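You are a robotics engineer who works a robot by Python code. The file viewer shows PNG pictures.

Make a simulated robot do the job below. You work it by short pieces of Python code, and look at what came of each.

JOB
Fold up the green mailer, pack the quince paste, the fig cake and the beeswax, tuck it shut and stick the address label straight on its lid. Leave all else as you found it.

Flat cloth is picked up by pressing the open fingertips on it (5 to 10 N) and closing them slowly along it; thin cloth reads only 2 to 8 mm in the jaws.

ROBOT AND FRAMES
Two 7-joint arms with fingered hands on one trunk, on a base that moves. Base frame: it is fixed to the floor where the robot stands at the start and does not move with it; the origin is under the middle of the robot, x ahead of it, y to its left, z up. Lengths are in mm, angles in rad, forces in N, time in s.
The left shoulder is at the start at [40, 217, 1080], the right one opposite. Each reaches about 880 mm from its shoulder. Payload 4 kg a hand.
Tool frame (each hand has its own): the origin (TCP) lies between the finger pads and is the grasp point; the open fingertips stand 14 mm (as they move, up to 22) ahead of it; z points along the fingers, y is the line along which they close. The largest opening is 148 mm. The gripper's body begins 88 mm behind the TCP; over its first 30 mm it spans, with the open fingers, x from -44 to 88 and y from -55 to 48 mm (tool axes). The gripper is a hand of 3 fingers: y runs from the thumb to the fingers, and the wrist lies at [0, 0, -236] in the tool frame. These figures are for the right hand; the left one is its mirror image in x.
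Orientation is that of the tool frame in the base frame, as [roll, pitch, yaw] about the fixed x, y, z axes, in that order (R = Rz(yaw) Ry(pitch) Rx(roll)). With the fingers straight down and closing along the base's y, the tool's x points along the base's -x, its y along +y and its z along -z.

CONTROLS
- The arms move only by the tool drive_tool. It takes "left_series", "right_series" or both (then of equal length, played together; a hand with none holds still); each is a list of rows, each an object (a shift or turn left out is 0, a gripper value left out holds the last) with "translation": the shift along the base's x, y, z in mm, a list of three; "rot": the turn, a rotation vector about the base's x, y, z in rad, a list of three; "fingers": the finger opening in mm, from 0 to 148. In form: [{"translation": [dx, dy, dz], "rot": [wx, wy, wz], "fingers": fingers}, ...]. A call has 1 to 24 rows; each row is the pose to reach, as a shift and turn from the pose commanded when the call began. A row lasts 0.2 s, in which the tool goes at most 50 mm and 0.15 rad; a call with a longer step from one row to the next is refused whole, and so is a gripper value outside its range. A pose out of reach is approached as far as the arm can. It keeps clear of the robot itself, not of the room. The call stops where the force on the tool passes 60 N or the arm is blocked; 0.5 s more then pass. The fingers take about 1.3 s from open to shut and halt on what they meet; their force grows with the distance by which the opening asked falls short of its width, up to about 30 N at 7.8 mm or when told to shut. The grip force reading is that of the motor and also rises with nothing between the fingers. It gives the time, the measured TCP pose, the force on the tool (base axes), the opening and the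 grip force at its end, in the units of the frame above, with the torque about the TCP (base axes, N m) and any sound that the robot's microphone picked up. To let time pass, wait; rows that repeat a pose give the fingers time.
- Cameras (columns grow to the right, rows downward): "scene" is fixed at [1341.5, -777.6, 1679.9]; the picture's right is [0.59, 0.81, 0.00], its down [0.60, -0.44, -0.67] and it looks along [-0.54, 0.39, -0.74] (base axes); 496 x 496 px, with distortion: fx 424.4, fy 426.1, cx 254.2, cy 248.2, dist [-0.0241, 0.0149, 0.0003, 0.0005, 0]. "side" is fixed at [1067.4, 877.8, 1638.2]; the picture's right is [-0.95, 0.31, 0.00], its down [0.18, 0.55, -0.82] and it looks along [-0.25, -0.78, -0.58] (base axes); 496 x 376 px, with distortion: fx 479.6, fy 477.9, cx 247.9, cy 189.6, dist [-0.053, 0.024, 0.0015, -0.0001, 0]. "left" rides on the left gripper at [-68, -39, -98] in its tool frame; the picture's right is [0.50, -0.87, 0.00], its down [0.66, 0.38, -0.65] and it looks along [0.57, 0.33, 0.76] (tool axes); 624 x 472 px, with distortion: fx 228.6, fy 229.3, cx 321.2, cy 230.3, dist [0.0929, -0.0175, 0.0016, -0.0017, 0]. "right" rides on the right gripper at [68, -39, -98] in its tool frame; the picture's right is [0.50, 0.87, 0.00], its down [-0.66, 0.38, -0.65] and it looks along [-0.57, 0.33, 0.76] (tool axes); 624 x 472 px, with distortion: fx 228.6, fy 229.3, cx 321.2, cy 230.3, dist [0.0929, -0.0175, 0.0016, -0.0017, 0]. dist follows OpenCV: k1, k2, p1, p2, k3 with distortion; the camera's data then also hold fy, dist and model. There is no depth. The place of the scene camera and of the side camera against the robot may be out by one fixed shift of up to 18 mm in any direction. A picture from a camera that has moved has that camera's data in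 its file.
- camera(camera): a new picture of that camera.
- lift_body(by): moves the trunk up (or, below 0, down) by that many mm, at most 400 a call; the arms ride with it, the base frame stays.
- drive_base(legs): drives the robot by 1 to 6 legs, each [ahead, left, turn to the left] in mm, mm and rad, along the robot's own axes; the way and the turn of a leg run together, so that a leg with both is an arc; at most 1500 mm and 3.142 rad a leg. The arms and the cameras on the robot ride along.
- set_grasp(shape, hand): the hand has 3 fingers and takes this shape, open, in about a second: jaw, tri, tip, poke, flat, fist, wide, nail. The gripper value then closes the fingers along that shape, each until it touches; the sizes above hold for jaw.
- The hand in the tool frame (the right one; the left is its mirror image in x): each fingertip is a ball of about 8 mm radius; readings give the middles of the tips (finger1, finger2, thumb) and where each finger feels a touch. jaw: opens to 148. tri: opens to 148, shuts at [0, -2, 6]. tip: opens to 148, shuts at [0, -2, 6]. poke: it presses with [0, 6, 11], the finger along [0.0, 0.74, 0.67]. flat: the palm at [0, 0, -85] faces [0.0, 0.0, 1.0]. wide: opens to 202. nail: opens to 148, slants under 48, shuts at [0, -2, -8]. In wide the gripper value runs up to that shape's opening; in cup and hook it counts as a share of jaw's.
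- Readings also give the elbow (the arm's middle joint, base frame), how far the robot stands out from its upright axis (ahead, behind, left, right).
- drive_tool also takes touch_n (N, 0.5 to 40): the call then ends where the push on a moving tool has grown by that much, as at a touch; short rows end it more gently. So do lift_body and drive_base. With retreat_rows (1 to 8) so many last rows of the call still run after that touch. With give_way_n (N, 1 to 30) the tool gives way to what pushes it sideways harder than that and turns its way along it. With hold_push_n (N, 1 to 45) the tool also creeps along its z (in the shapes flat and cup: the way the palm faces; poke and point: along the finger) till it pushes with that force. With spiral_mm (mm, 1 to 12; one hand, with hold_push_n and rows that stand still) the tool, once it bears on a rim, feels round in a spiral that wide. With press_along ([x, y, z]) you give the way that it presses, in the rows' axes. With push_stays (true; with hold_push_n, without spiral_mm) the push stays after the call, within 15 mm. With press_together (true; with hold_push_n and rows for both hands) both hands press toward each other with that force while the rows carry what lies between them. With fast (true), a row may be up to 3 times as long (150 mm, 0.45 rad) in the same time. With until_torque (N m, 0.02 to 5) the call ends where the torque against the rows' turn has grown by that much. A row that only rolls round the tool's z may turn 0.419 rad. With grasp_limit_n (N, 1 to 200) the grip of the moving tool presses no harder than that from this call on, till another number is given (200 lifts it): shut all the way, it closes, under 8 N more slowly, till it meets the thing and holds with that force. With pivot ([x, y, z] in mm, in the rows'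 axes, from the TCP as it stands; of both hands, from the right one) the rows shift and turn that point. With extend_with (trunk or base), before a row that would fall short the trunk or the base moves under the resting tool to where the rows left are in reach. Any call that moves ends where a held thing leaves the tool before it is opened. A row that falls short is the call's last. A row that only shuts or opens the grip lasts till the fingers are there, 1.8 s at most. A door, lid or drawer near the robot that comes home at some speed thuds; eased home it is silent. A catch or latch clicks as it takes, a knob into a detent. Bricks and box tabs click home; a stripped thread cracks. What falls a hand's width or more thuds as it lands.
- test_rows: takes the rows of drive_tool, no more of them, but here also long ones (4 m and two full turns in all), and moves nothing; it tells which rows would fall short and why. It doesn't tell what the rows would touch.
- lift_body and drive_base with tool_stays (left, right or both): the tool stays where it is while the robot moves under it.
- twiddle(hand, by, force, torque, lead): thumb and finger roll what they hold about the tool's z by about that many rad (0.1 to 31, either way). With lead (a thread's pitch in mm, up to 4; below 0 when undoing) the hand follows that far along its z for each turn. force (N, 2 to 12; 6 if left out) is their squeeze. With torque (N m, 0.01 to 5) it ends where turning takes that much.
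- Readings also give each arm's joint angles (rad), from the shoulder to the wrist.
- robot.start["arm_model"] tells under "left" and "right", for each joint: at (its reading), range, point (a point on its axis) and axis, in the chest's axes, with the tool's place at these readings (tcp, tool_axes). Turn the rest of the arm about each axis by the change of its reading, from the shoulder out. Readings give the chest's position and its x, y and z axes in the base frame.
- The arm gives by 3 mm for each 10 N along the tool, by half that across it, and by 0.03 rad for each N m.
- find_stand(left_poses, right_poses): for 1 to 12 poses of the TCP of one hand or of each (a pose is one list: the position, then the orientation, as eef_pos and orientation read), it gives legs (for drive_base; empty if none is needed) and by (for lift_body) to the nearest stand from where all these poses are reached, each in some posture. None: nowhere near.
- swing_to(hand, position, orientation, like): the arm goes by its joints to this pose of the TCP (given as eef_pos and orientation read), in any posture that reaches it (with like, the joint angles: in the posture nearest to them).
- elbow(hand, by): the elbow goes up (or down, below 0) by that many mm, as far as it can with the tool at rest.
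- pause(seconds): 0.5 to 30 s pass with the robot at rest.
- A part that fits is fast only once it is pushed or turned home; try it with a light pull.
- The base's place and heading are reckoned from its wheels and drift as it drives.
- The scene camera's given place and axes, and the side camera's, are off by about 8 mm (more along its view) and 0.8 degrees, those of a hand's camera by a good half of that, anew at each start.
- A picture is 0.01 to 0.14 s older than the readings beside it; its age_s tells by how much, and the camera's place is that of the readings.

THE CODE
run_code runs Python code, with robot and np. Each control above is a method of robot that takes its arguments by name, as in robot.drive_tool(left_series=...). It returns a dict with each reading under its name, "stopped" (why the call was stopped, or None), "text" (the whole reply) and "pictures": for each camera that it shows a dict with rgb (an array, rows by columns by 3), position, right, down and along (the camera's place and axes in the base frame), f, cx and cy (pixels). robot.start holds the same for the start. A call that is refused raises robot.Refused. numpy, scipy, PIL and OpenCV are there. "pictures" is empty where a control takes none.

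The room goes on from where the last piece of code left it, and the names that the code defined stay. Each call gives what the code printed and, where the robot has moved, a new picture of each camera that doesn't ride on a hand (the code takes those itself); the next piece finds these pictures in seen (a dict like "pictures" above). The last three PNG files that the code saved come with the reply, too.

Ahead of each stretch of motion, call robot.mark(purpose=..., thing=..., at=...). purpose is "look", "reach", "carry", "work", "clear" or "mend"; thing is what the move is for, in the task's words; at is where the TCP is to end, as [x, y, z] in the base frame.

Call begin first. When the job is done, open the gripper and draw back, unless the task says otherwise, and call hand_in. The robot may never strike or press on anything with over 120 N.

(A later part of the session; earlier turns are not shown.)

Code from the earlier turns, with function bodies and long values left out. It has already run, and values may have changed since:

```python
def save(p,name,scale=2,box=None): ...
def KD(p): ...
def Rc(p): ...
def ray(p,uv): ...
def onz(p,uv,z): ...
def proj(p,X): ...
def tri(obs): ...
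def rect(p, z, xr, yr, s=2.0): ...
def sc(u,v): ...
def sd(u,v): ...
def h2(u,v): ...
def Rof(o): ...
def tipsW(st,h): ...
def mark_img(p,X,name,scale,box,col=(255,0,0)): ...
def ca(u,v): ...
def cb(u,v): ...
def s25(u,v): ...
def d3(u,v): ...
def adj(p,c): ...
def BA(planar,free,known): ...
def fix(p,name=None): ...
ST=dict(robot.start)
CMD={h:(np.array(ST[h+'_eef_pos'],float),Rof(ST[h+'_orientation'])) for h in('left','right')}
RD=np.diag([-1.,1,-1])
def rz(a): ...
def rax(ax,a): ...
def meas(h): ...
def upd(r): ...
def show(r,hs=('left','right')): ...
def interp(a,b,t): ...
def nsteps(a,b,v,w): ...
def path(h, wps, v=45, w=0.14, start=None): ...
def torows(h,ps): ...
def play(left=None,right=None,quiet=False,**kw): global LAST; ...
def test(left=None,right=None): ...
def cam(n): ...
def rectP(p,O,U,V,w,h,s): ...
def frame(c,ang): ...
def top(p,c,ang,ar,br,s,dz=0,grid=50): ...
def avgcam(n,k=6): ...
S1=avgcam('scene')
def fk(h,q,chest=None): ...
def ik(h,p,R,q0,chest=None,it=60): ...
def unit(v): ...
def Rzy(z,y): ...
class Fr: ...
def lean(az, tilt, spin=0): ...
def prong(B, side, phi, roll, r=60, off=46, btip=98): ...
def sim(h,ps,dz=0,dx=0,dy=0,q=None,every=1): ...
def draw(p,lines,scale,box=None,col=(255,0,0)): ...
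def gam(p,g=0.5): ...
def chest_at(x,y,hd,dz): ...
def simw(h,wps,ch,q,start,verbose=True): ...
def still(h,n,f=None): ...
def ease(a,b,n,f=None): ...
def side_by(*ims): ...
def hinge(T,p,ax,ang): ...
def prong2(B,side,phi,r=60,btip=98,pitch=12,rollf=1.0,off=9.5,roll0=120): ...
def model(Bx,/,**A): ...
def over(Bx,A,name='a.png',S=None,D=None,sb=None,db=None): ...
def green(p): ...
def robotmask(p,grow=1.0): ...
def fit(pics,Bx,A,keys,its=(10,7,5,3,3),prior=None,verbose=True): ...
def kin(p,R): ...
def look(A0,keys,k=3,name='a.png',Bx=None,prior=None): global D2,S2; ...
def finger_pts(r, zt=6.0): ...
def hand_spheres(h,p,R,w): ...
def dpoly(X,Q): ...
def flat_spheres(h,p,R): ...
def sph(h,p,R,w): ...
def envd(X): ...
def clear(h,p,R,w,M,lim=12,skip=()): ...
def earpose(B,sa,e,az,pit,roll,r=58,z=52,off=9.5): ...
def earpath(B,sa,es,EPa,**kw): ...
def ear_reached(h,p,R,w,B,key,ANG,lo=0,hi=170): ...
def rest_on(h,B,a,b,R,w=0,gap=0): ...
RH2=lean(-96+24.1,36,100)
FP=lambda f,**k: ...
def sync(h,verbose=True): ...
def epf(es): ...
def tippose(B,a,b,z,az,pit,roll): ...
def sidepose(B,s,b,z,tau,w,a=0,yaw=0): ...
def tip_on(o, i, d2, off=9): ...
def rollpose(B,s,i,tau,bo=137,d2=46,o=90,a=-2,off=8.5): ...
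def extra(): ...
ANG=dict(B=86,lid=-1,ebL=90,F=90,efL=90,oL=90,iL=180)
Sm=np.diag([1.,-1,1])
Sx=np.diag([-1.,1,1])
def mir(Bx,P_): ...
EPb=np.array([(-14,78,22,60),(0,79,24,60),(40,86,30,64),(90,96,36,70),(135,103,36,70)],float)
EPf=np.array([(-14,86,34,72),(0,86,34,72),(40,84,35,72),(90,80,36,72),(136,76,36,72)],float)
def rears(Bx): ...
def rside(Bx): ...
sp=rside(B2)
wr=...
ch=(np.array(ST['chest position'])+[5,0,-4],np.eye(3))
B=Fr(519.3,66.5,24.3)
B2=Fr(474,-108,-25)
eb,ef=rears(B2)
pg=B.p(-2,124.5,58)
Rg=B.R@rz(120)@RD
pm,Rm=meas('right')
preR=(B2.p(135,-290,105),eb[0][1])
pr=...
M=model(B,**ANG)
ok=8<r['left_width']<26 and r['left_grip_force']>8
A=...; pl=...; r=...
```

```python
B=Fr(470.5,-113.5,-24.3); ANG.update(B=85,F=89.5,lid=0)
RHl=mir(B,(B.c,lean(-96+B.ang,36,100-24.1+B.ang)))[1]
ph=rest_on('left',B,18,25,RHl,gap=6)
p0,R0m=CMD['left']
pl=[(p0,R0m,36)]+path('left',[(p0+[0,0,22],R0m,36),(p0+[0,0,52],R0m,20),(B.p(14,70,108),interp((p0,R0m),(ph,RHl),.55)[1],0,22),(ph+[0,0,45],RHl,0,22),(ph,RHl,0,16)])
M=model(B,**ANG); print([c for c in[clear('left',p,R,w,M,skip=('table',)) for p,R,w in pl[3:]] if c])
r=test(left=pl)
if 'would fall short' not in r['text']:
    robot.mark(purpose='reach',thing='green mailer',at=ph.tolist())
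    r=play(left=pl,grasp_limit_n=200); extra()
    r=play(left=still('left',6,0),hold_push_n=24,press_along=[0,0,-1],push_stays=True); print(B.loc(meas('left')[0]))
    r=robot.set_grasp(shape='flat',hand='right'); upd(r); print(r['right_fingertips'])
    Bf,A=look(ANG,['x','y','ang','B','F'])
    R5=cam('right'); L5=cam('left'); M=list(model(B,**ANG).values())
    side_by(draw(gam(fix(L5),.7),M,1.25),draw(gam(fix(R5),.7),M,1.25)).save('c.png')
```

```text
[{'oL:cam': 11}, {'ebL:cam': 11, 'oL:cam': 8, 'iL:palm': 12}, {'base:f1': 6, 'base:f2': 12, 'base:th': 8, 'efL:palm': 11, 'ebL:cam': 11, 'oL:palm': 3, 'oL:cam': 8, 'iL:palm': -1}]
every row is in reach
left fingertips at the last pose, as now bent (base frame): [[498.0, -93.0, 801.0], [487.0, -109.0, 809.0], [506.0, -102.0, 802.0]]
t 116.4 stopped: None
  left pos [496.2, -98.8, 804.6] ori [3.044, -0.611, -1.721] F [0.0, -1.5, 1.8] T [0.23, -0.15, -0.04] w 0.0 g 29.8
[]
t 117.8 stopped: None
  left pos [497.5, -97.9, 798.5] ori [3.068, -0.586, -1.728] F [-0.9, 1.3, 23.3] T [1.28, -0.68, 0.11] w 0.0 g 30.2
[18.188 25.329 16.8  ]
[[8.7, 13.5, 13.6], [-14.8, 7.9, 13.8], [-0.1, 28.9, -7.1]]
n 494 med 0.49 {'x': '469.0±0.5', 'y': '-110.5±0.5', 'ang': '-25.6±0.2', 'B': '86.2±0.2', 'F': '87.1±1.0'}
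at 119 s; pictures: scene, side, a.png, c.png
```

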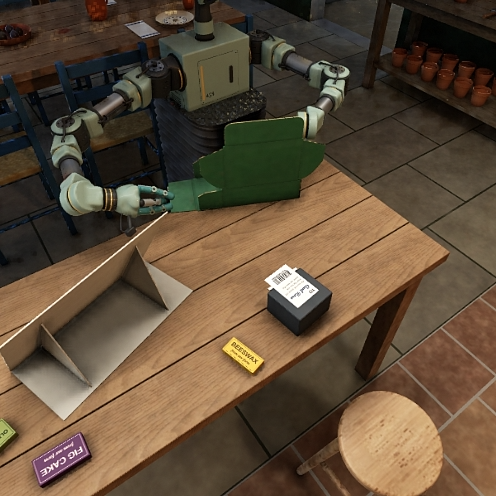

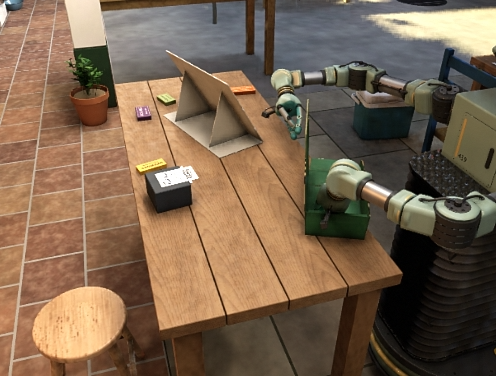

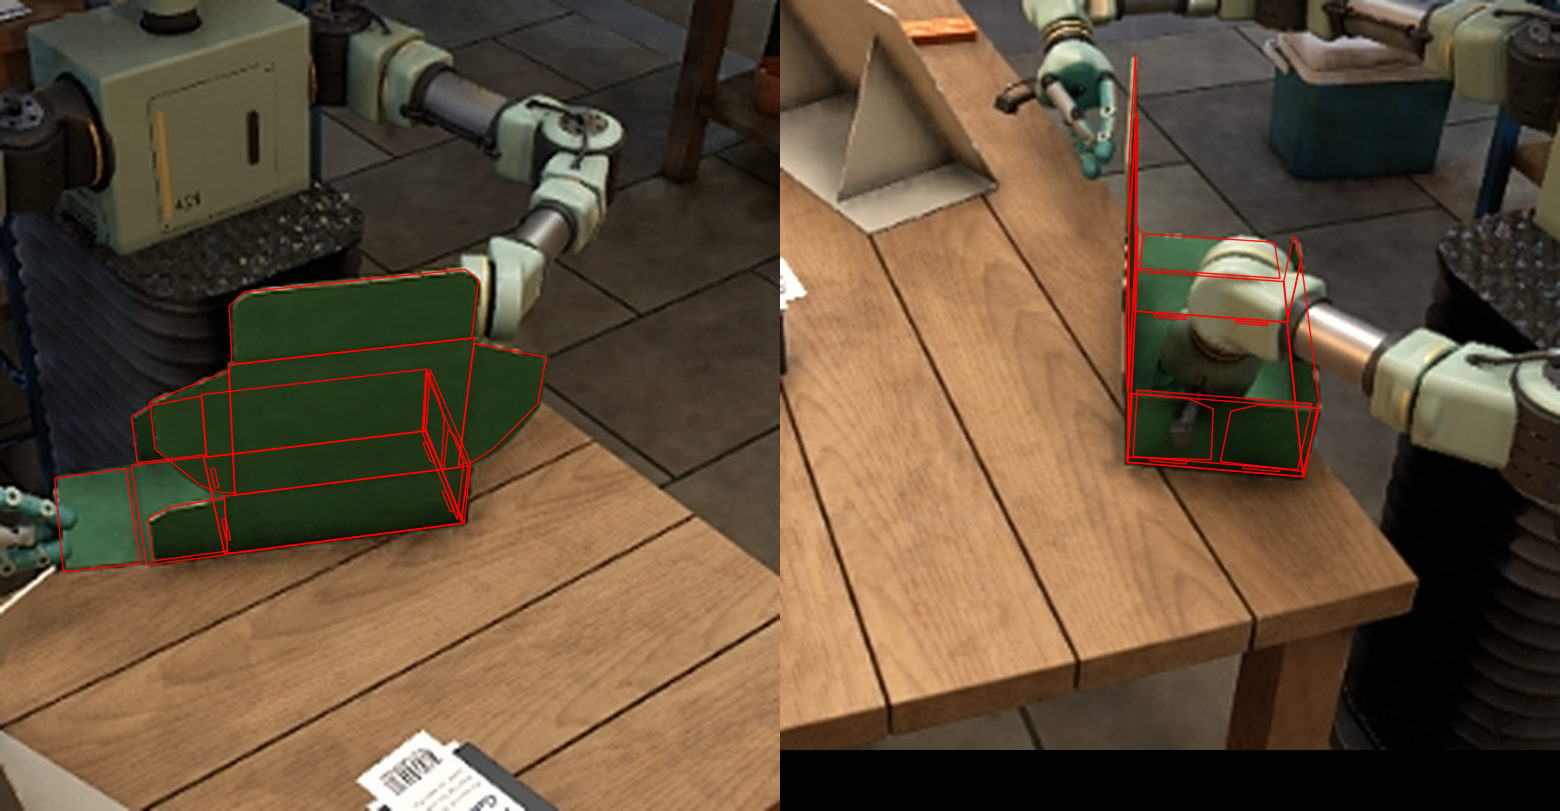

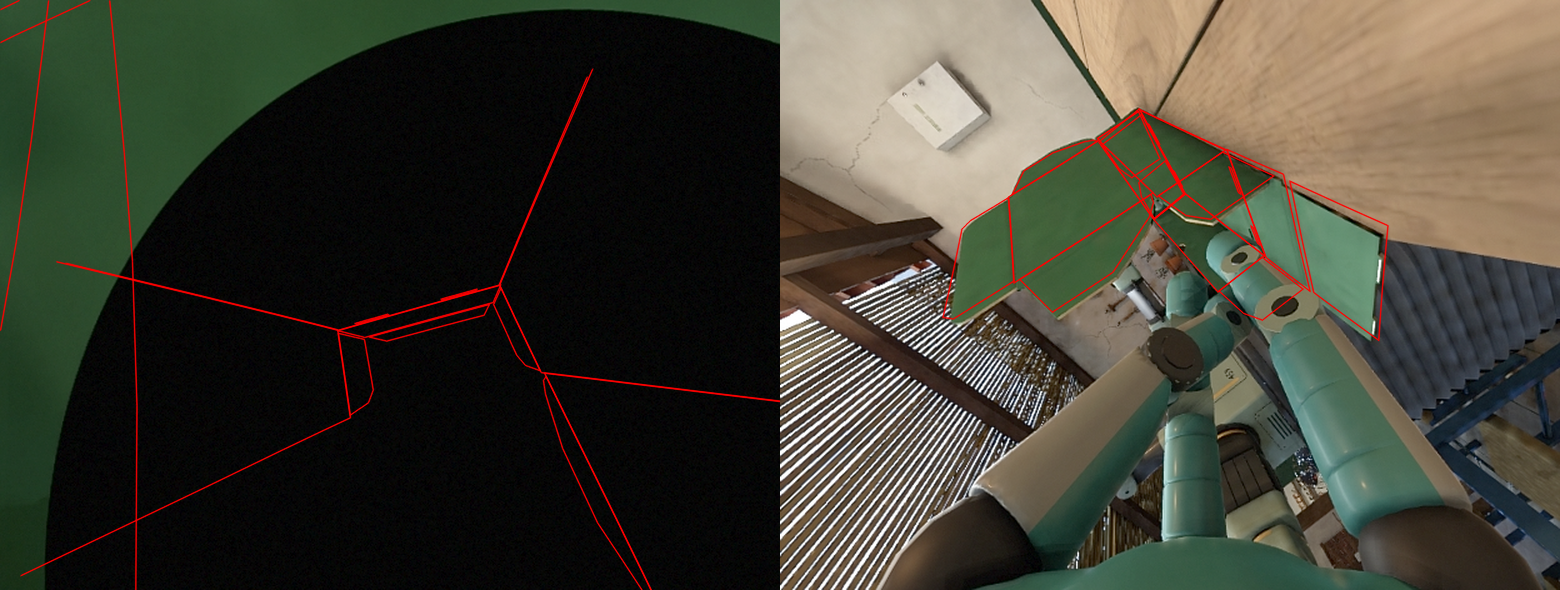

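```python
B=Fr(470,-112,-24.8); ANG.update(B=85.5,F=88.5)
sync('left')
pm,Rm=meas('left')
RHl=mir(B,(B.c,lean(-96+B.ang,15,100-24.1+B.ang)))[1]
ph=rest_on('left',B,12,12,RHl,gap=6)
pl=path('left',[(pm+[0,0,12],Rm,0),(pm+[0,0,26]+B.R@[-2,-5,0],interp((pm,Rm),(ph,RHl),.5)[1],0),(ph+[0,0,8],RHl,0),(ph,RHl,0)],w=.1)
M=model(B,**ANG); print([c for c in[clear('left',p,R,w,M,skip=('table','base')) for p,R,w in pl]], clear('left',ph-[0,0,7],RHl,0,M,skip=('table','base'),lim=20))
print([clear('left',ph-[0,0,7],RHl,0,model(B,**ANG,oR=90,iR=i),skip=('table','base','oL','iL'),lim=20) for i in(80,100,120)])
r=test(left=pl)
if 'would fall short' not in r['text']:
    robot.mark(purpose='mend',thing='green mailer',at=ph.tolist())
    r=play(left=pl); extra()
    r=play(left=still('left',6,0),hold_push_n=22,press_along=[0,0,-1],push_stays=True); print(B.loc(meas('left')[0]))
    S2=avgcam('scene',3); D2=avgcam('side',3); R5=avgcam('right',2); L5=avgcam('left',2)
    Bf,A=fit([fix(S2),fix(D2),fix(R5)],B,ANG,['x','y','ang','B','lid','F'],its=(5,4,3,3)); over(Bf,A)
    M=list(model(Bf,**A).values())
    side_by(draw(gam(fix(L5),.7),M,1.25),draw(gam(fix(R5),.7),M,2,(110,60,500,350))).save('c.png')
```

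```text
left commanded minus measured [ -1.9   0.2 -11.7]
[{'ebL:cam': 9, 'oL:cam': 6, 'iL:palm': 8}, {'ebL:cam': 6, 'oL:cam': 3, 'iL:cam': 8}, {'oL:cam': 11}, {}, {}, {'ebL:cam': 9, 'oL:cam': 8, 'iL:cam': 7}] {'ebL:cam': 3, 'oL:cam': 2, 'iL:cam': 0}
[{'ebL:cam': 3}, {'ebL:cam': 3, 'iR:f2': 19}, {'ebL:cam': 3}]
every row is in reach
left fingertips at the last pose, as now bent (base frame): [[483.0, -103.0, 798.0], [482.0, -112.0, 800.0], [491.0, -108.0, 799.0]]
t 120.4 stopped: None
  left pos [486.9, -105.4, 803.7] ori [3.078, -0.295, -1.746] F [-0.4, -0.6, -0.6] T [0.01, 0.01, 0.03] w 0.0 g 30.5
[]
t 121.8 stopped: None
  left pos [485.8, -106.7, 796.8] ori [3.088, -0.302, -1.748] F [-1.4, 0.5, 22.8] T [0.0, -0.05, 0.01] w 0.0 g 30.4
[12.12  11.439 15.1  ]
n 707 med 0.45 {'x': '469.2±0.3', 'y': '-108.6±0.4', 'ang': '-26.0±0.1', 'B': '85.3±0.4', 'lid': '0.0±0.6', 'F': '88.4±0.6'}
at 122 s; pictures: scene, side, a.png, c.png
```

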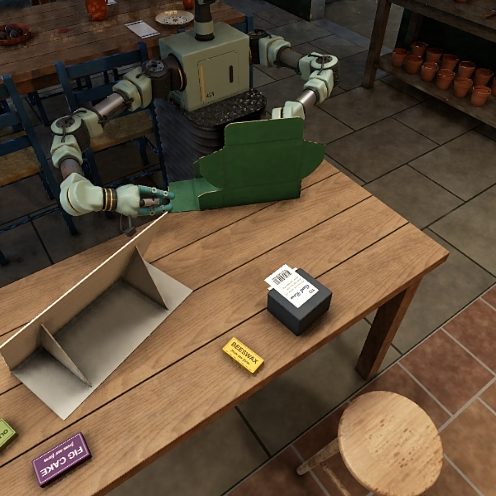

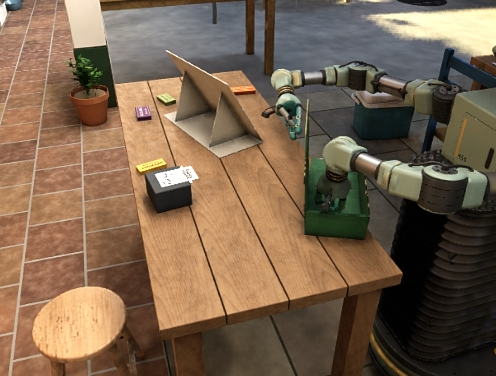

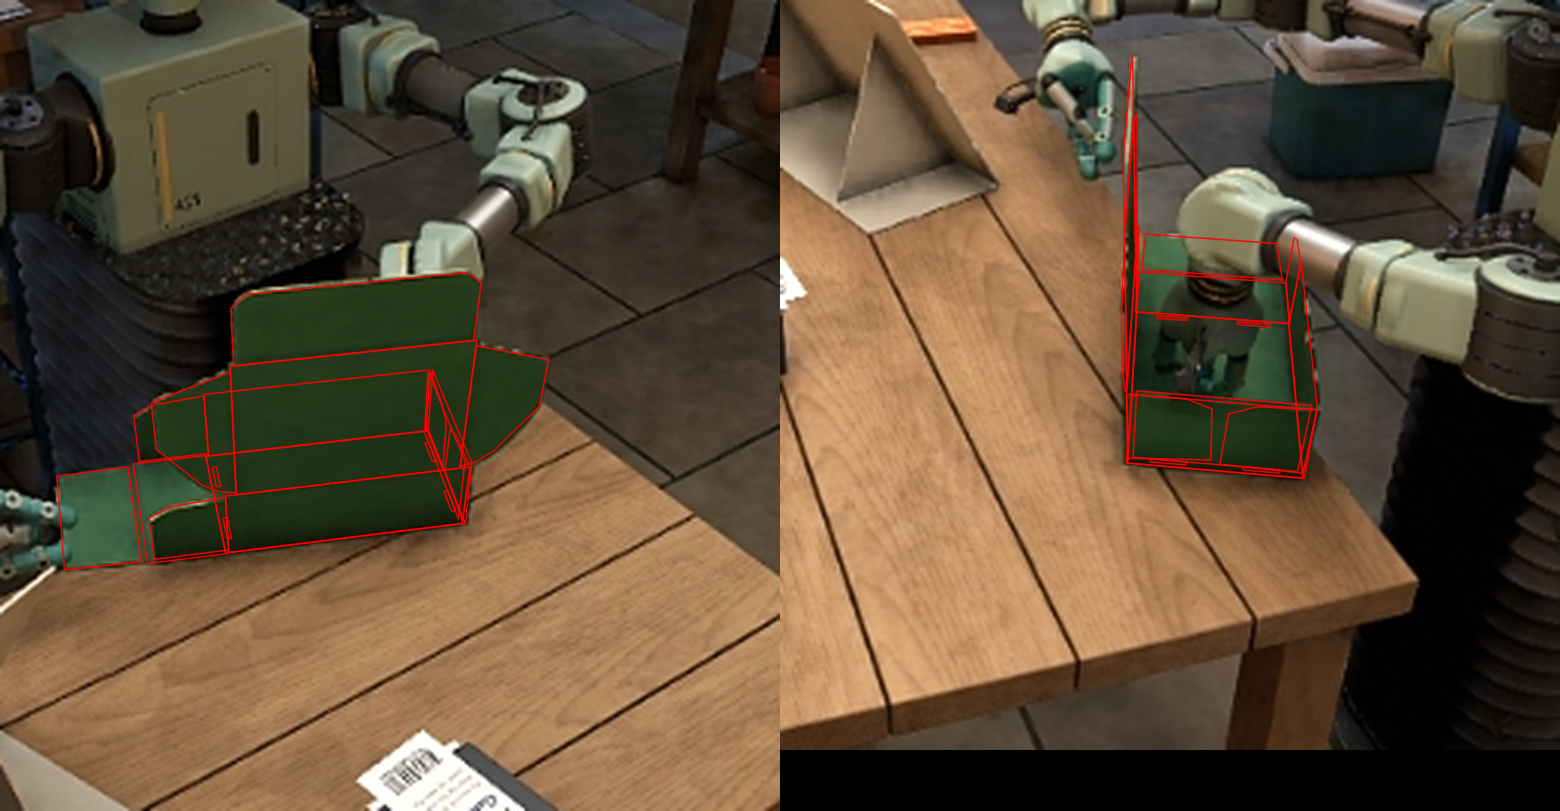

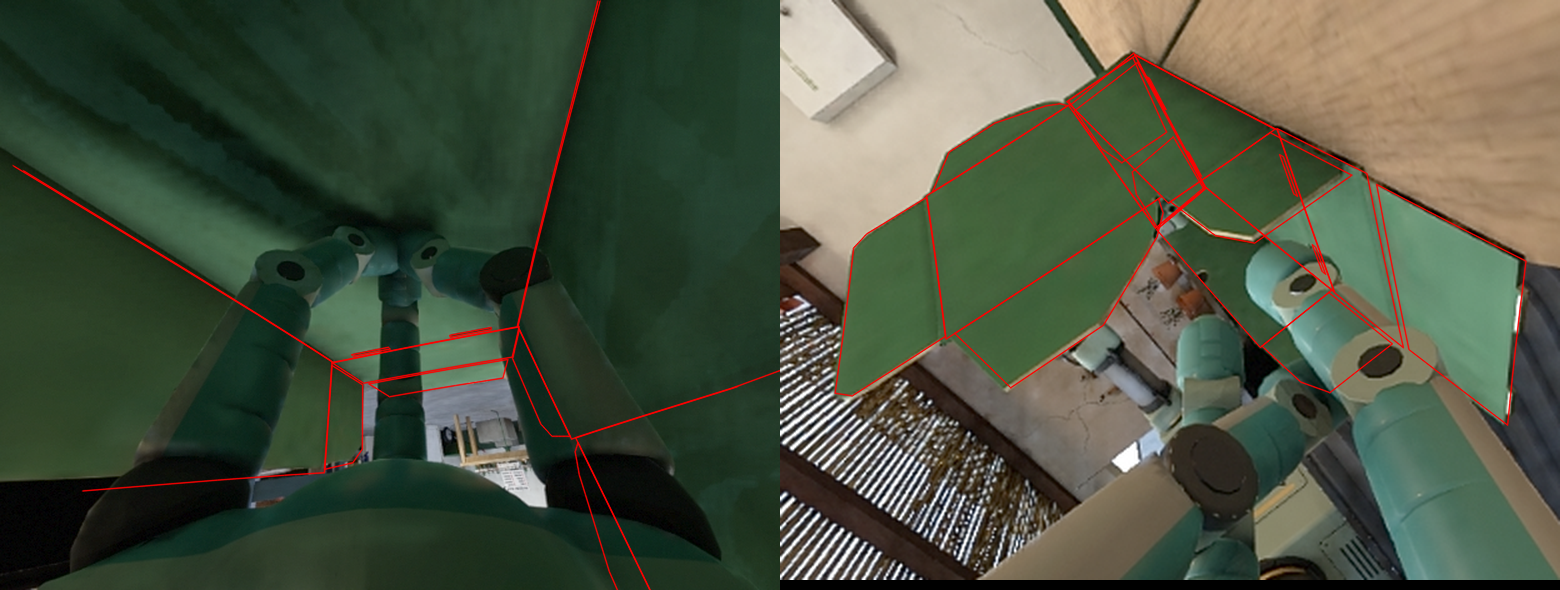

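```python
B=Fr(469.5,-109,-25.8); ANG.update(B=85.3,F=88.5)
print(ST['right_fingertips'])
eb=[mir(B,P_) for P_ in earpath(B,1,np.r_[-20,np.arange(-8,131,11),135,138,138],EPb,z=54)]
pl=path('right',[eb[0][:2]],v=35)+eb[1:]
pe,Re=pl[-1][:2]; pout=pe+B.R@[-22,-66,10]
M=model(B,**ANG); print([c for c in[clear('right',p,R,'flat',M,skip=('ebR',)) for p,R,_ in pl] if c],ear_reached('right',pe,Re,'flat',B,'ebR',ANG))
r=test(right=pl)
if 'would fall short' not in r['text']:
    robot.mark(purpose='work',thing='green mailer back right ear',at=pe.tolist())
    r=play(right=pl); R5=cam('right')
    robot.mark(purpose='clear',thing='green mailer back right ear',at=pout.tolist())
    r=play(right=ease(CMD['right'],(pout,Re),4)); R6=cam('right'); L6=cam('left')
    side_by(draw(gam(fix(R5),.7),list(model(B,**ANG,ebR=133).values()),2.5,(160,20,470,330)),draw(gam(fix(R6),.7),list(model(B,**ANG,ebR=94).values()),2.5,(160,20,470,330))).save('b.png')
    draw(gam(fix(L6),.6),list(model(B,**ANG,ebR=94).values()),5,(230,230,470,400)).save('c.png')
```

```text
[[13.1, 12.0, 14.0], [-15.9, 8.5, 15.1], [-0.3, 33.8, -11.2]]
[] (np.float64(134.0), 'f2')
every row is in reach
right fingertips at the last pose, as now bent (base frame): [[458.0, -221.0, 813.0], [464.0, -203.0, 835.0], [427.0, -219.0, 832.0]]
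t 127.2 stopped: None
  right pos [461.4, -225.7, 833.6] ori [-2.73, 0.862, -1.716] F [0.0, 0.6, 0.0] T [-0.01, -0.01, 0.02] w 142.1 g 0.0
  > right_touch: [-, [-20.0, 4.8, 22.6], -]
t 128.6 stopped: None
  right pos [413.5, -277.2, 844.5] ori [-2.73, 0.862, -1.714] F [0.3, -0.9, 0.5] T [0.02, -0.01, 0.01] w 142.1 g 0.0
at 129 s; pictures: scene, side, b.png, c.png
```

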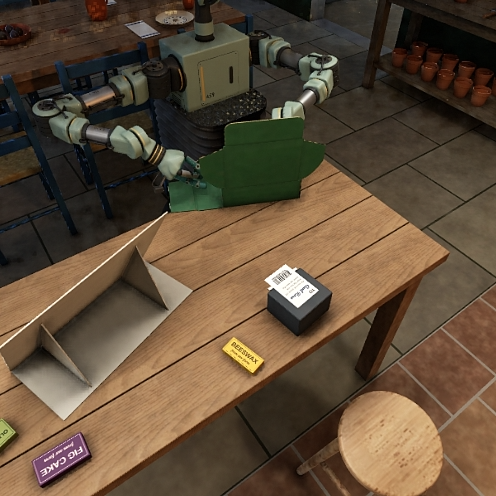

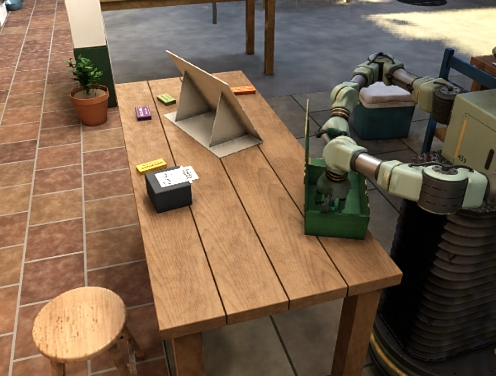

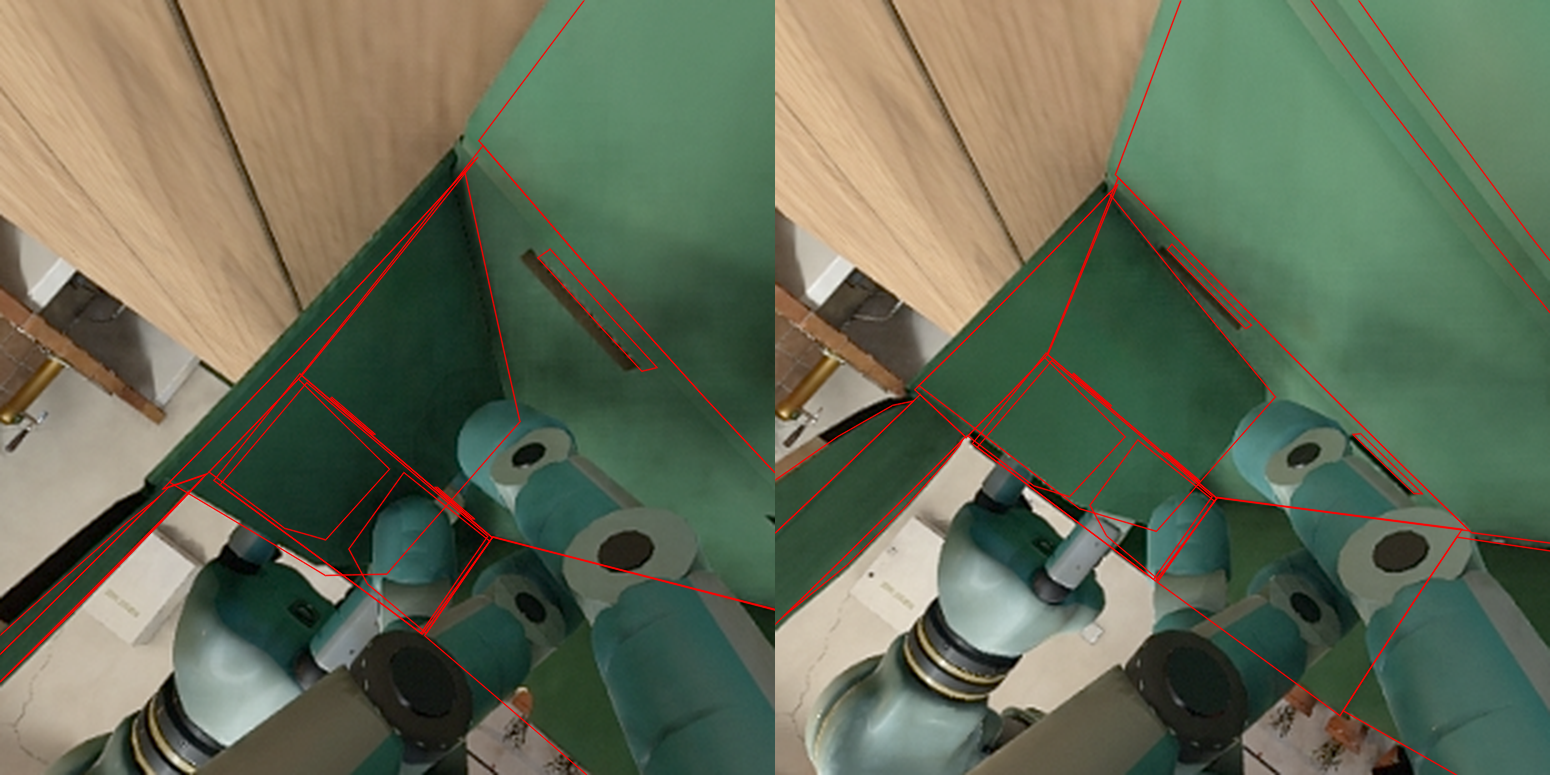

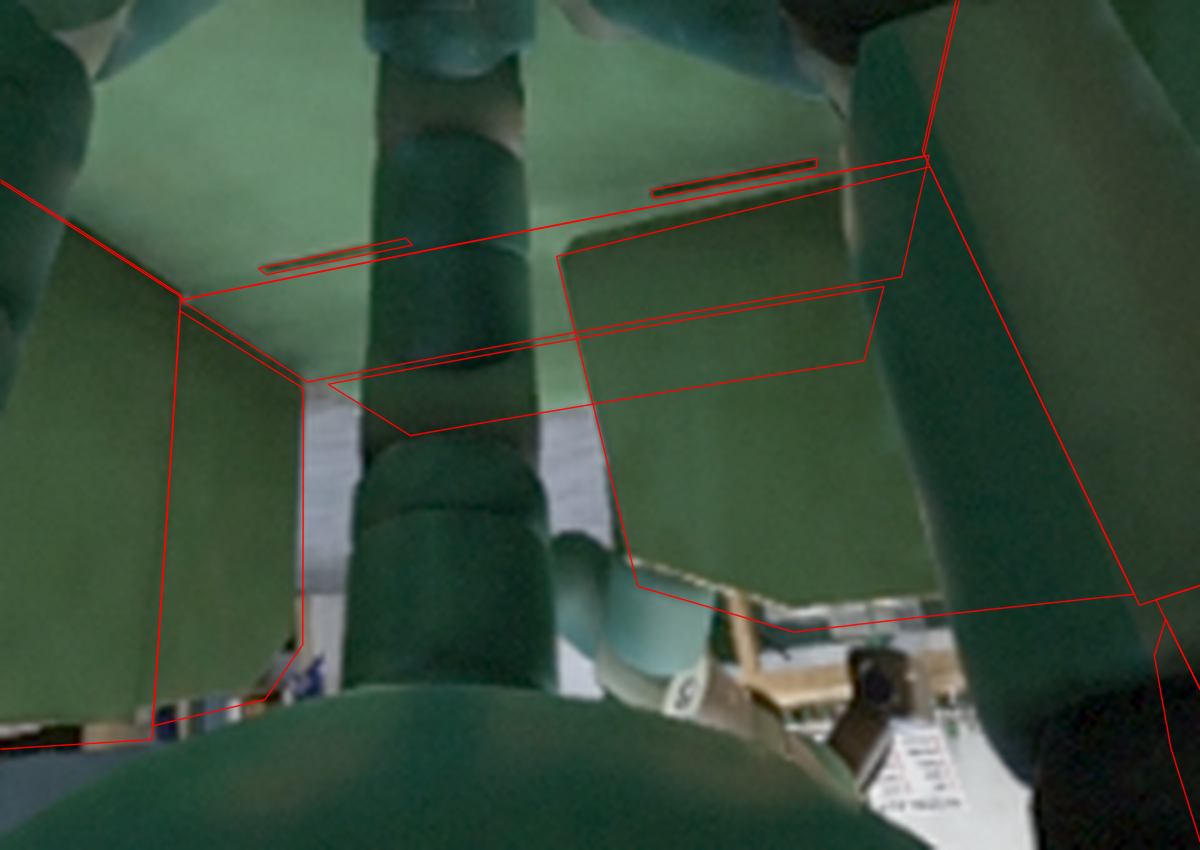

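```python
ANG.update(ebR=94)
ef=[mir(B,P_) for P_ in earpath(B,-1,np.r_[-24,np.arange(-13,131,11),135,137,137],EPf,z=54)]
v1=mir(B,tippose(B,-45,222,62,88,34,72)); v2=mir(B,tippose(B,-108,218,56,84,33,72))
pl=path('right',[v1,v2,ef[0][:2]],v=38)+ef[1:]
pe,Re=pl[-1][:2]; pout=pe+B.R@[12,-68,12]
M=model(B,**ANG); print([c for c in[clear('right',p,R,'flat',M) for p,R,_ in pl[:len(pl)-len(ef)+1]] if c],[c for c in[clear('right',p,R,'flat',M,skip=('efR',)) for p,R,_ in pl] if c],ear_reached('right',pe,Re,'flat',B,'efR',ANG),len(pl))
r=test(right=pl)
if 'would fall short' not in r['text']:
    robot.mark(purpose='work',thing='green mailer front right ear',at=pe.tolist())
    r=play(right=pl); L5=cam('left')
    robot.mark(purpose='clear',thing='green mailer front right ear',at=pout.tolist())
    r=play(right=ease(CMD['right'],(pout,Re),4)); R6=cam('right'); L6=cam('left')
    draw(gam(fix(R6),.7),list(model(B,**ANG,efR=94).values()),2.5,(120,20,570,330)).save('b.png')
    side_by(draw(gam(fix(L5),.6),list(model(B,**ANG,efR=133).values()),3.2,(230,230,470,400)),draw(gam(fix(L6),.6),list(model(B,**ANG,efR=94).values()),3.2,(230,230,470,400))).save('c.png')
    Bf,A=look(dict(ANG,efR=94),['x','y','ang','B','F'])
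```

```text
[] [{'ebR:f1': 12}, {'ebR:th': 12}, {'ebR:th': 9}, {'ebR:th': 8}, {'ebR:th': 8}] (np.float64(135.0), 'f2') 24
every row is in reach
right fingertips at the last pose, as now bent (base frame): [[405.0, -193.0, 812.0], [406.0, -175.0, 835.0], [378.0, -204.0, 832.0]]
t 134.0 stopped: None
  right pos [413.9, -195.0, 834.2] ori [-2.761, 0.869, -1.29] F [-0.4, -1.2, 0.5] T [0.03, -0.01, -0.03] w 142.1 g 0.1
  > right_touch: [-, [-20.4, 5.7, 22.5], -]
t 135.6 stopped: None
  right pos [393.6, -263.3, 845.8] ori [-2.761, 0.869, -1.288] F [-0.8, 0.6, -0.4] T [-0.02, 0.0, 0.0] w 142.1 g 0.1
n 460 med 0.46 {'x': '469.6±0.5', 'y': '-109.5±0.5', 'ang': '-25.8±0.2', 'B': '86.2±0.2', 'F': '87.9±0.7'}
at 136 s; pictures: scene, side, b.png, c.png, a.png
```

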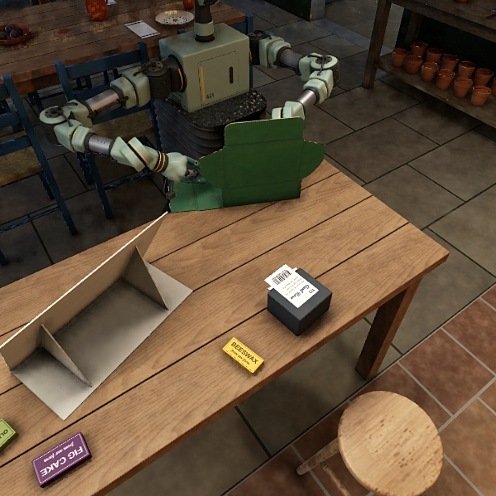

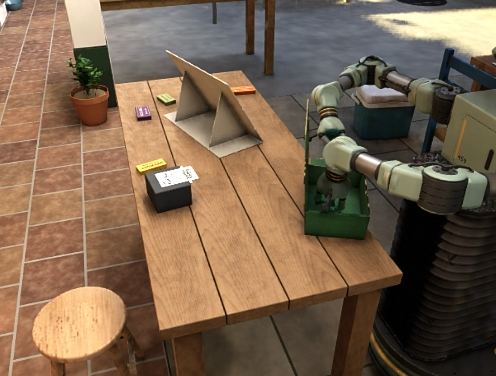

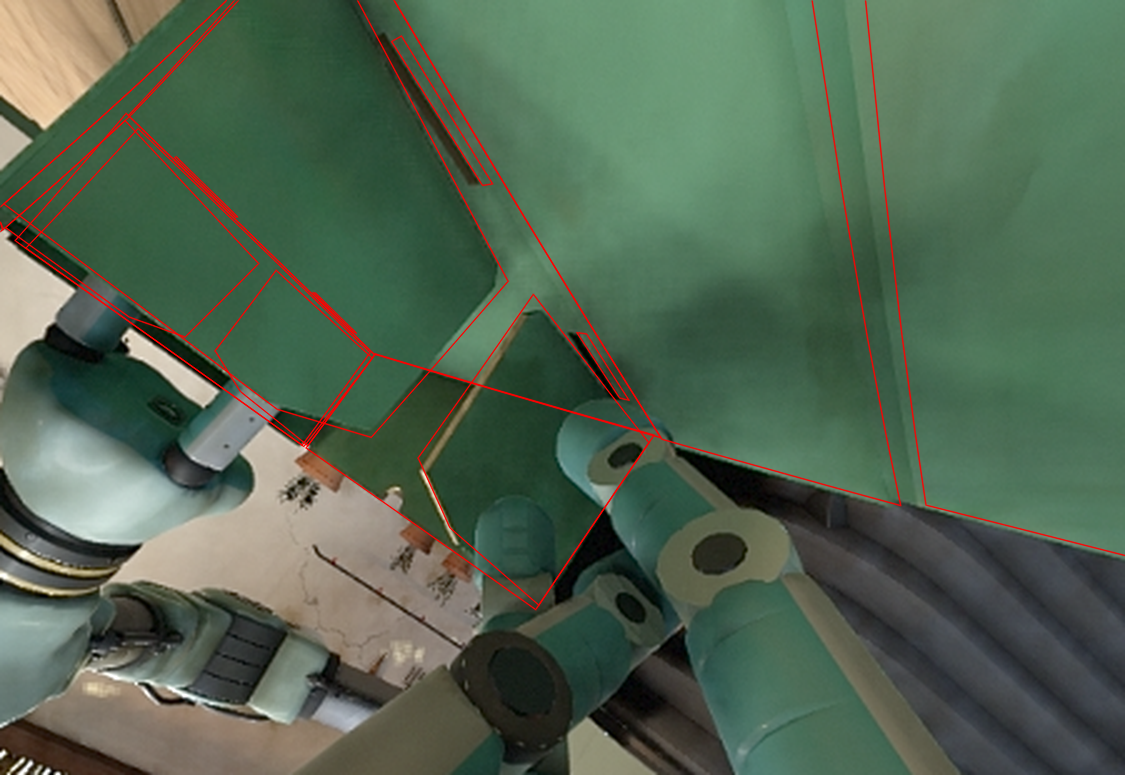

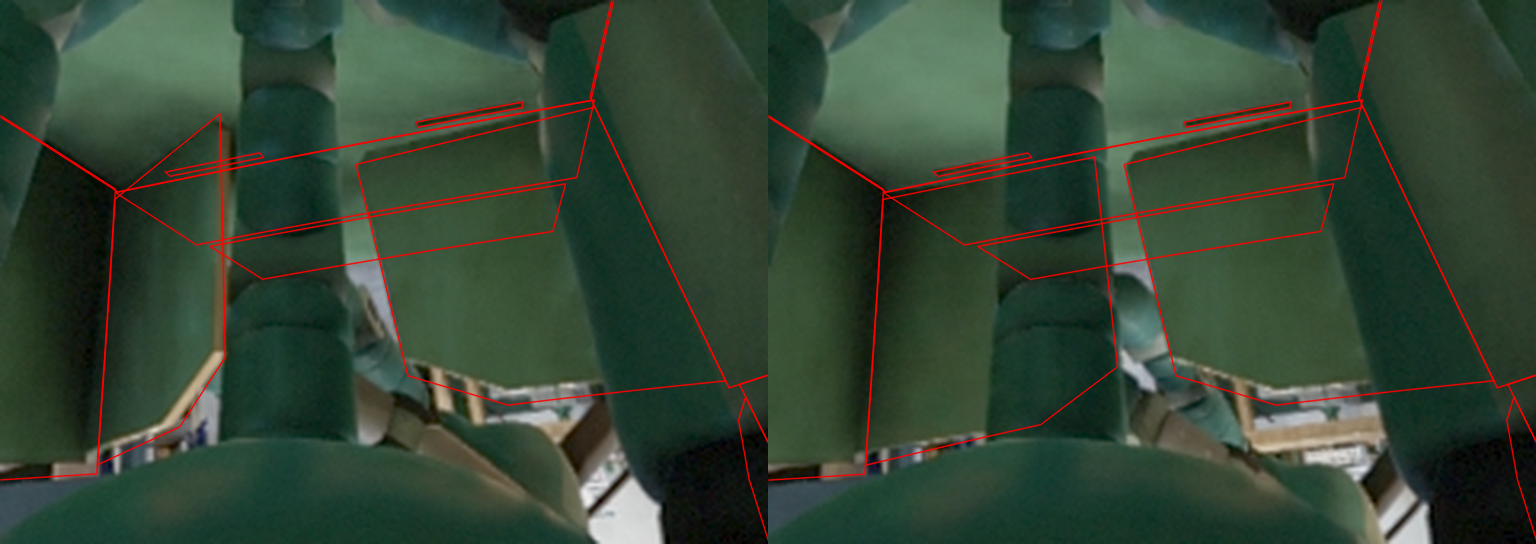

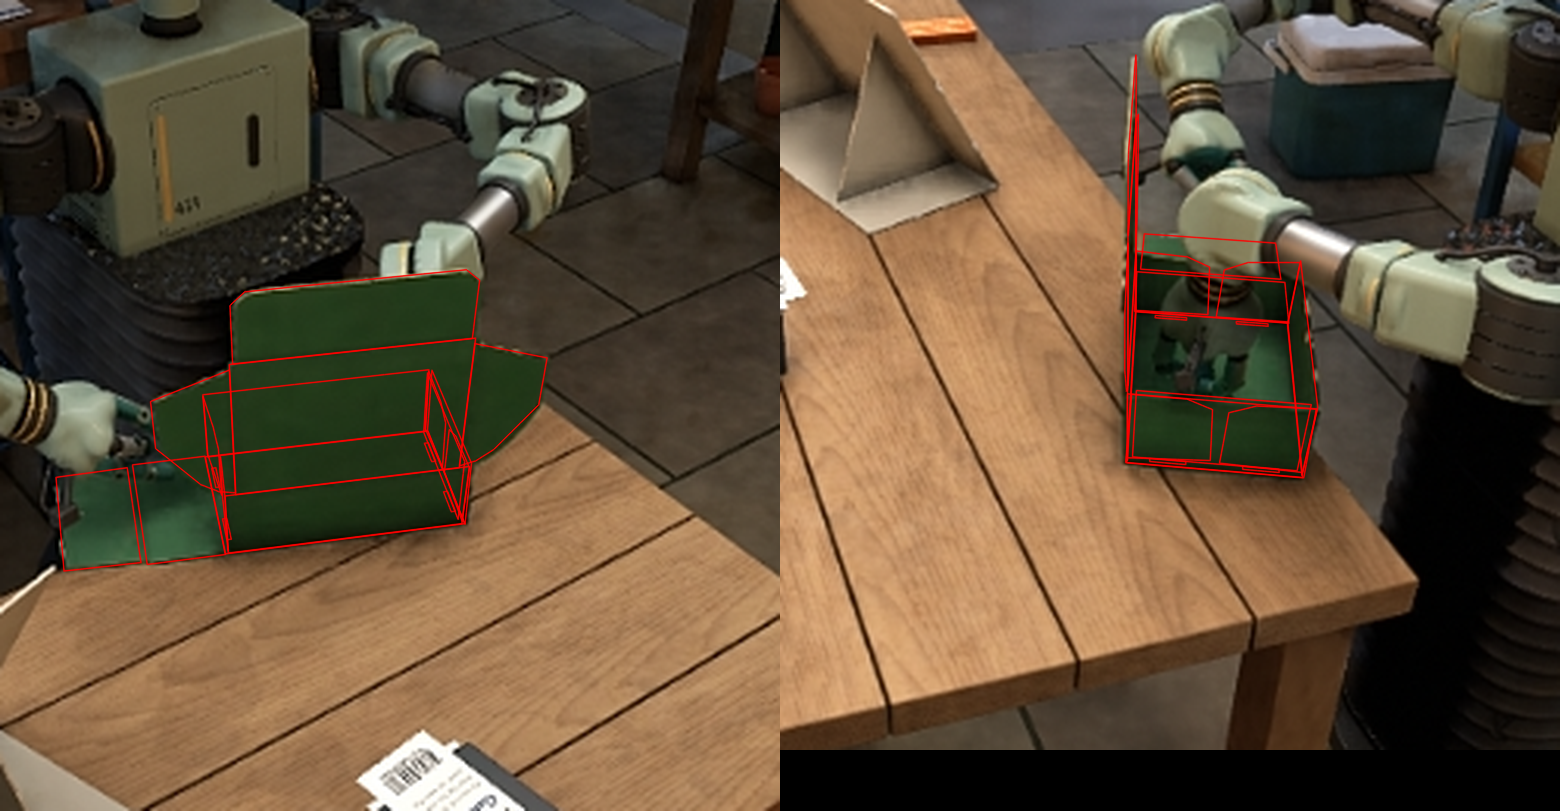

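```python
B=Fr(469.8,-108.6,-25.8); ANG.update(efR=95,B=85.8,F=88.5)
SPr=[sidepose(B,-1,*tip_on(o,i,46),tau,148,a=a) for o,i,tau,a in[(-4,0,80,-30),(2,5,78,-30),(10,10,73,-30),(20,15,68,-30),(30,15,62,-30),(40,15,56,-30),(50,15,50,-26),(60,15,45,-18),(70,15,40,-10),(80,15,36,-5),(90,15,32,-4),(90,30,30,-4)]]
pre=sidepose(B,-1,257,-26,80,148,a=-30)
pl=path('right',[(B.p(-25,-290,62),interp(CMD['right'],pre[:2],.4)[1]),(B.p(-32,-335,15),interp(CMD['right'],pre[:2],.8)[1]),(B.p(-32,-332,-55),pre[1]),(B.p(-30,-300,-98),pre[1]),pre[:2]])
M=model(B,**ANG); print([c for c in[clear('right',p,R,'flat',M) for p,R,_ in pl] if c])
print([clear('right',*P_,M,skip=('oR','iR'),lim=20) for P_ in [pre]+SPr])
r=test(right=pl[1::2]+[pl[-1]]+[(p,R,None) for p,R,w in SPr[::2]]+[(*rollpose(B,-1,118,15,137)[:2],None),(*rollpose(B,-1,180,1,134)[:2],None)])
if 'would fall short' not in r['text']:
    robot.mark(purpose='reach',thing='green mailer right side wall',at=pre[0].tolist())
    r=play(right=pl)
    r=robot.set_grasp(shape='jaw',hand='right'); upd(r); print(r['right_fingertips'],r['right_width'])
    pl=path('right',[(p,R,148) for p,R,w in SPr],v=30)
    robot.mark(purpose='work',thing='green mailer right side wall',at=pl[-1][0].tolist())
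    r=play(right=pl); show(r,('left',))
    Bf,A=look(dict(ANG,oR=88,iR=33),['x','y','ang','B','F','oR','iR'])
    L5=cam('left'); R5=cam('right'); M=list(model(B,**dict(ANG,oR=90,iR=30)).values())
    side_by(draw(gam(fix(L5),.7),M,1.25),draw(gam(fix(R5),.7),M,1.25)).save('c.png')
```

```text
[]
[{}, {}, {}, {}, {}, {}, {}, {'table:th': 19}, {}, {}, {}, {}, {}]
every row is in reach
right fingertips at the last pose, as now bent (base frame): [[396.0, -219.0, 808.0], [422.0, -206.0, 807.0], [395.0, -194.0, 833.0]]
t 138.8 stopped: None
  right pos [322.7, -343.9, 673.8] ori [1.914, 1.01, 3.0] F [-0.1, -0.3, -0.2] T [0.01, -0.05, -0.02] w 142.1 g 0.0
[[64.6, 38.3, 9.0], [-68.3, 39.4, 8.1], [0.1, -78.1, 6.6]] 147.9
t 142.6 stopped: None
  right pos [389.2, -272.8, 876.1] ori [2.846, 0.437, -2.618] F [-0.3, -1.8, 0.9] T [0.12, -0.04, -0.02] w 148.0 g 0.0
  > right_touch: [-, [-77.9, 43.9, 11.5], -]
t 142.6 stopped: None
  left pos [486.1, -106.8, 796.6] ori [3.088, -0.3, -1.747] F [1.0, 1.7, 21.8] T [-0.02, -0.06, -0.01] w 0.0 g 29.8
  > right_touch: [-, [-77.9, 43.9, 11.5], -]
n 516 med 0.4 {'x': '472.5±0.4', 'y': '-112.0±0.5', 'ang': '-24.4±0.2', 'B': '86.4±0.2', 'F': '86.6±0.7', 'oR': '88.1±3.0', 'iR': '30.6±6.5'}
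at 143 s; pictures: scene, side, a.png, c.png
```

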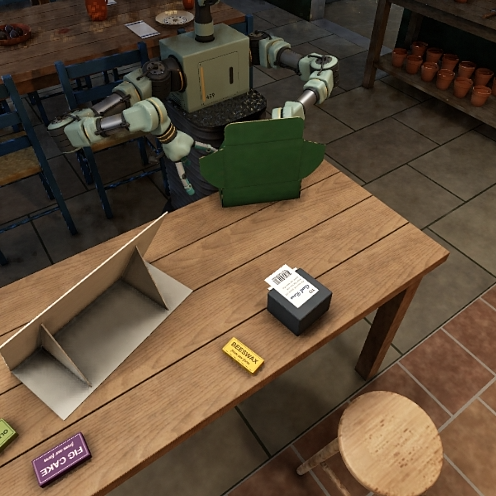

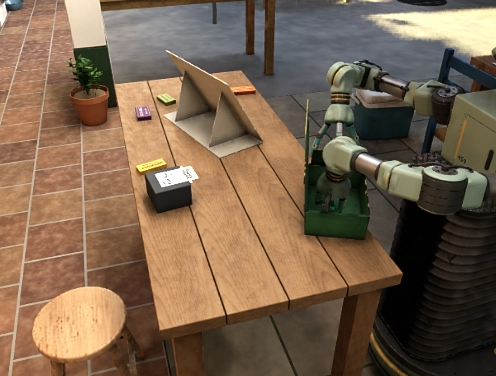

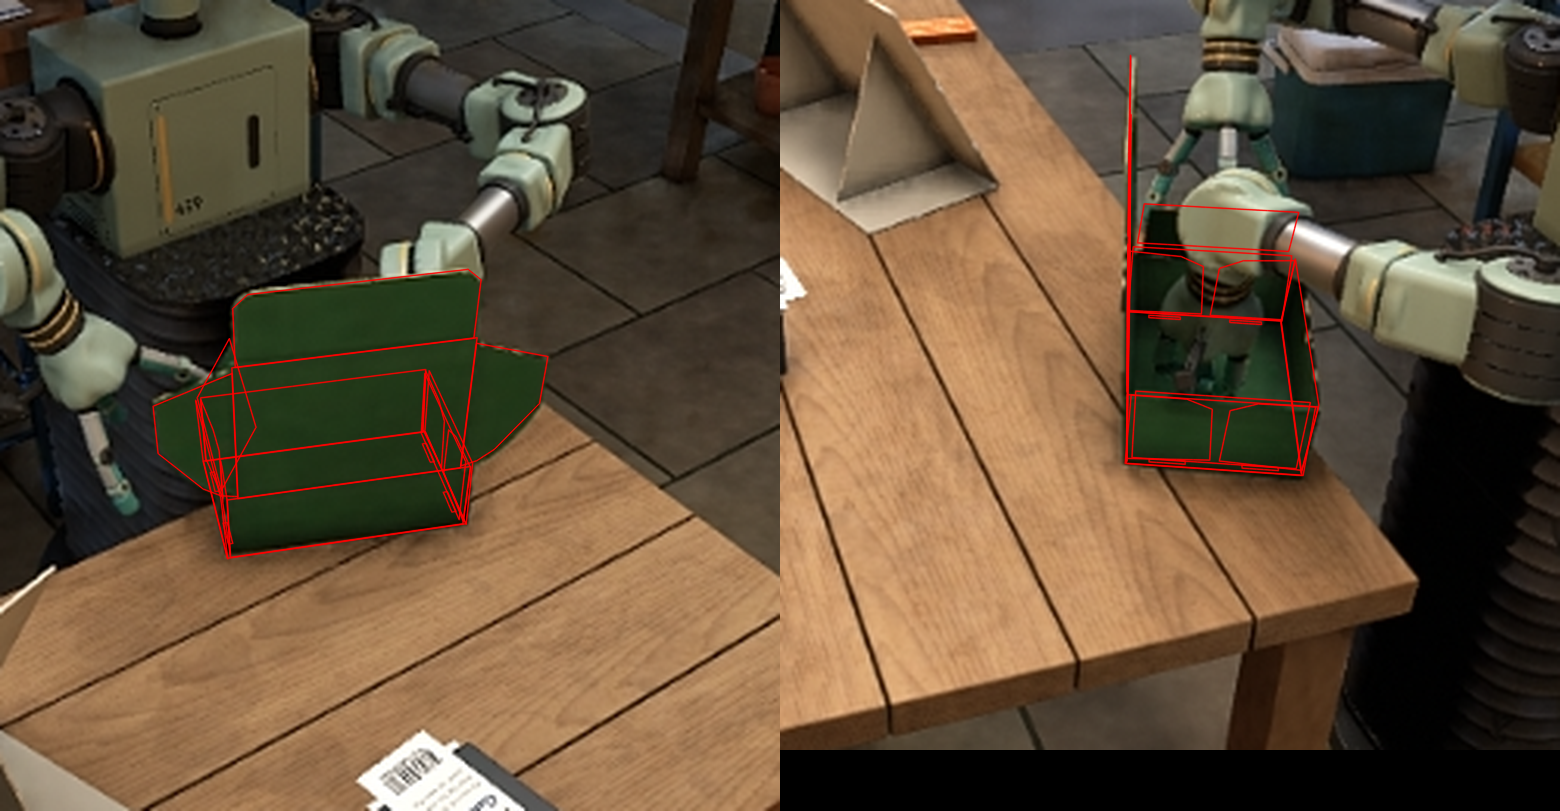

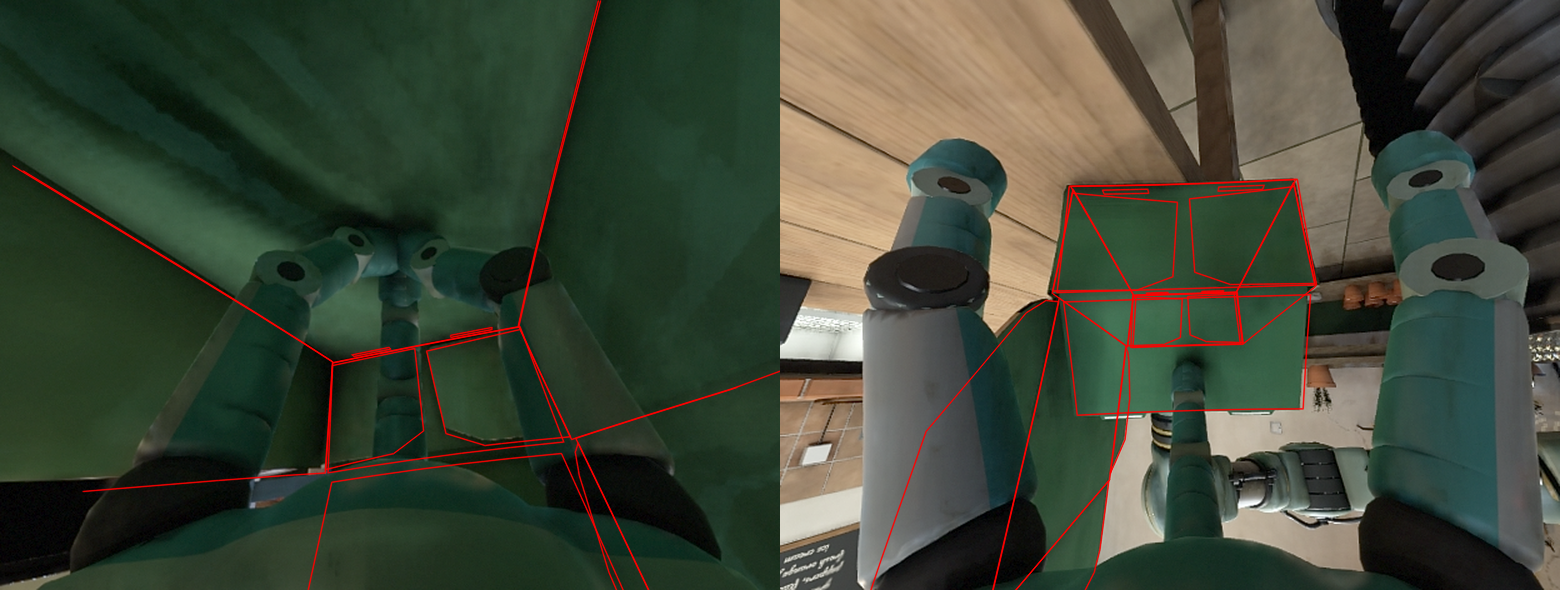

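```python
RR1=[rollpose(B,-1,i,tau,bo) for i,tau,bo in[(38,29,255),(46,28,235),(54,27,212),(62,26,192),(70,25,175),(78,24,160),(86,23,150),(94,21,143),(102,19,140),(110,17,138),(118,15,137)]]
RR2=[rollpose(B,-1,i,tau,bo,d2=d2) for i,tau,bo,d2 in[(125,13,136,46),(132,11,136,47),(139,9,135,48),(146,7,135,49),(153,5,135,50),(160,3,134,51)]]
print([c for c in [clear('right',*P_,model(B,**ANG,oR=90,iR=i),lim=6,skip=('iR','oR','efR','ebR')) for P_,i in zip(RR1+RR2,list(range(38,120,8))+[125,132,139,146,153,160])] if c])
robot.mark(purpose='work',thing='green mailer right side wall',at=RR2[-1][0].tolist())
r=play(right=RR1+RR2+[RR2[-1]],grasp_limit_n=200); print(B.loc(tipsW(ST,'right')),B.R.T@r['right_wrist_force']); extra()
L5=avgcam('left',2)
draw(gam(fix(L5),.6),list(model(B,**dict(ANG,oR=90,iR=160)).values()),5,(230,230,470,400)).save('c.png')
```

```text
[]
t 146.7 stopped: None
  right pos [417.2, -216.8, 821.7] ori [3.102, 0.032, -2.559] F [-1.5, -3.0, 2.0] T [0.0, -0.01, 0.02] w 41.5 g 9.1
  > right_touch: [[14.6, 14.0, 3.9], [-21.3, 11.7, 6.5], [-4.7, -21.2, 4.9]]
[[ -20.41  -132.454   35.069]
 [   1.347  -91.334   37.051]
 [  19.692 -131.802   35.194]] [-0.045 -3.354  2.   ]
[]
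at 147 s; pictures: scene, side, c.png
```

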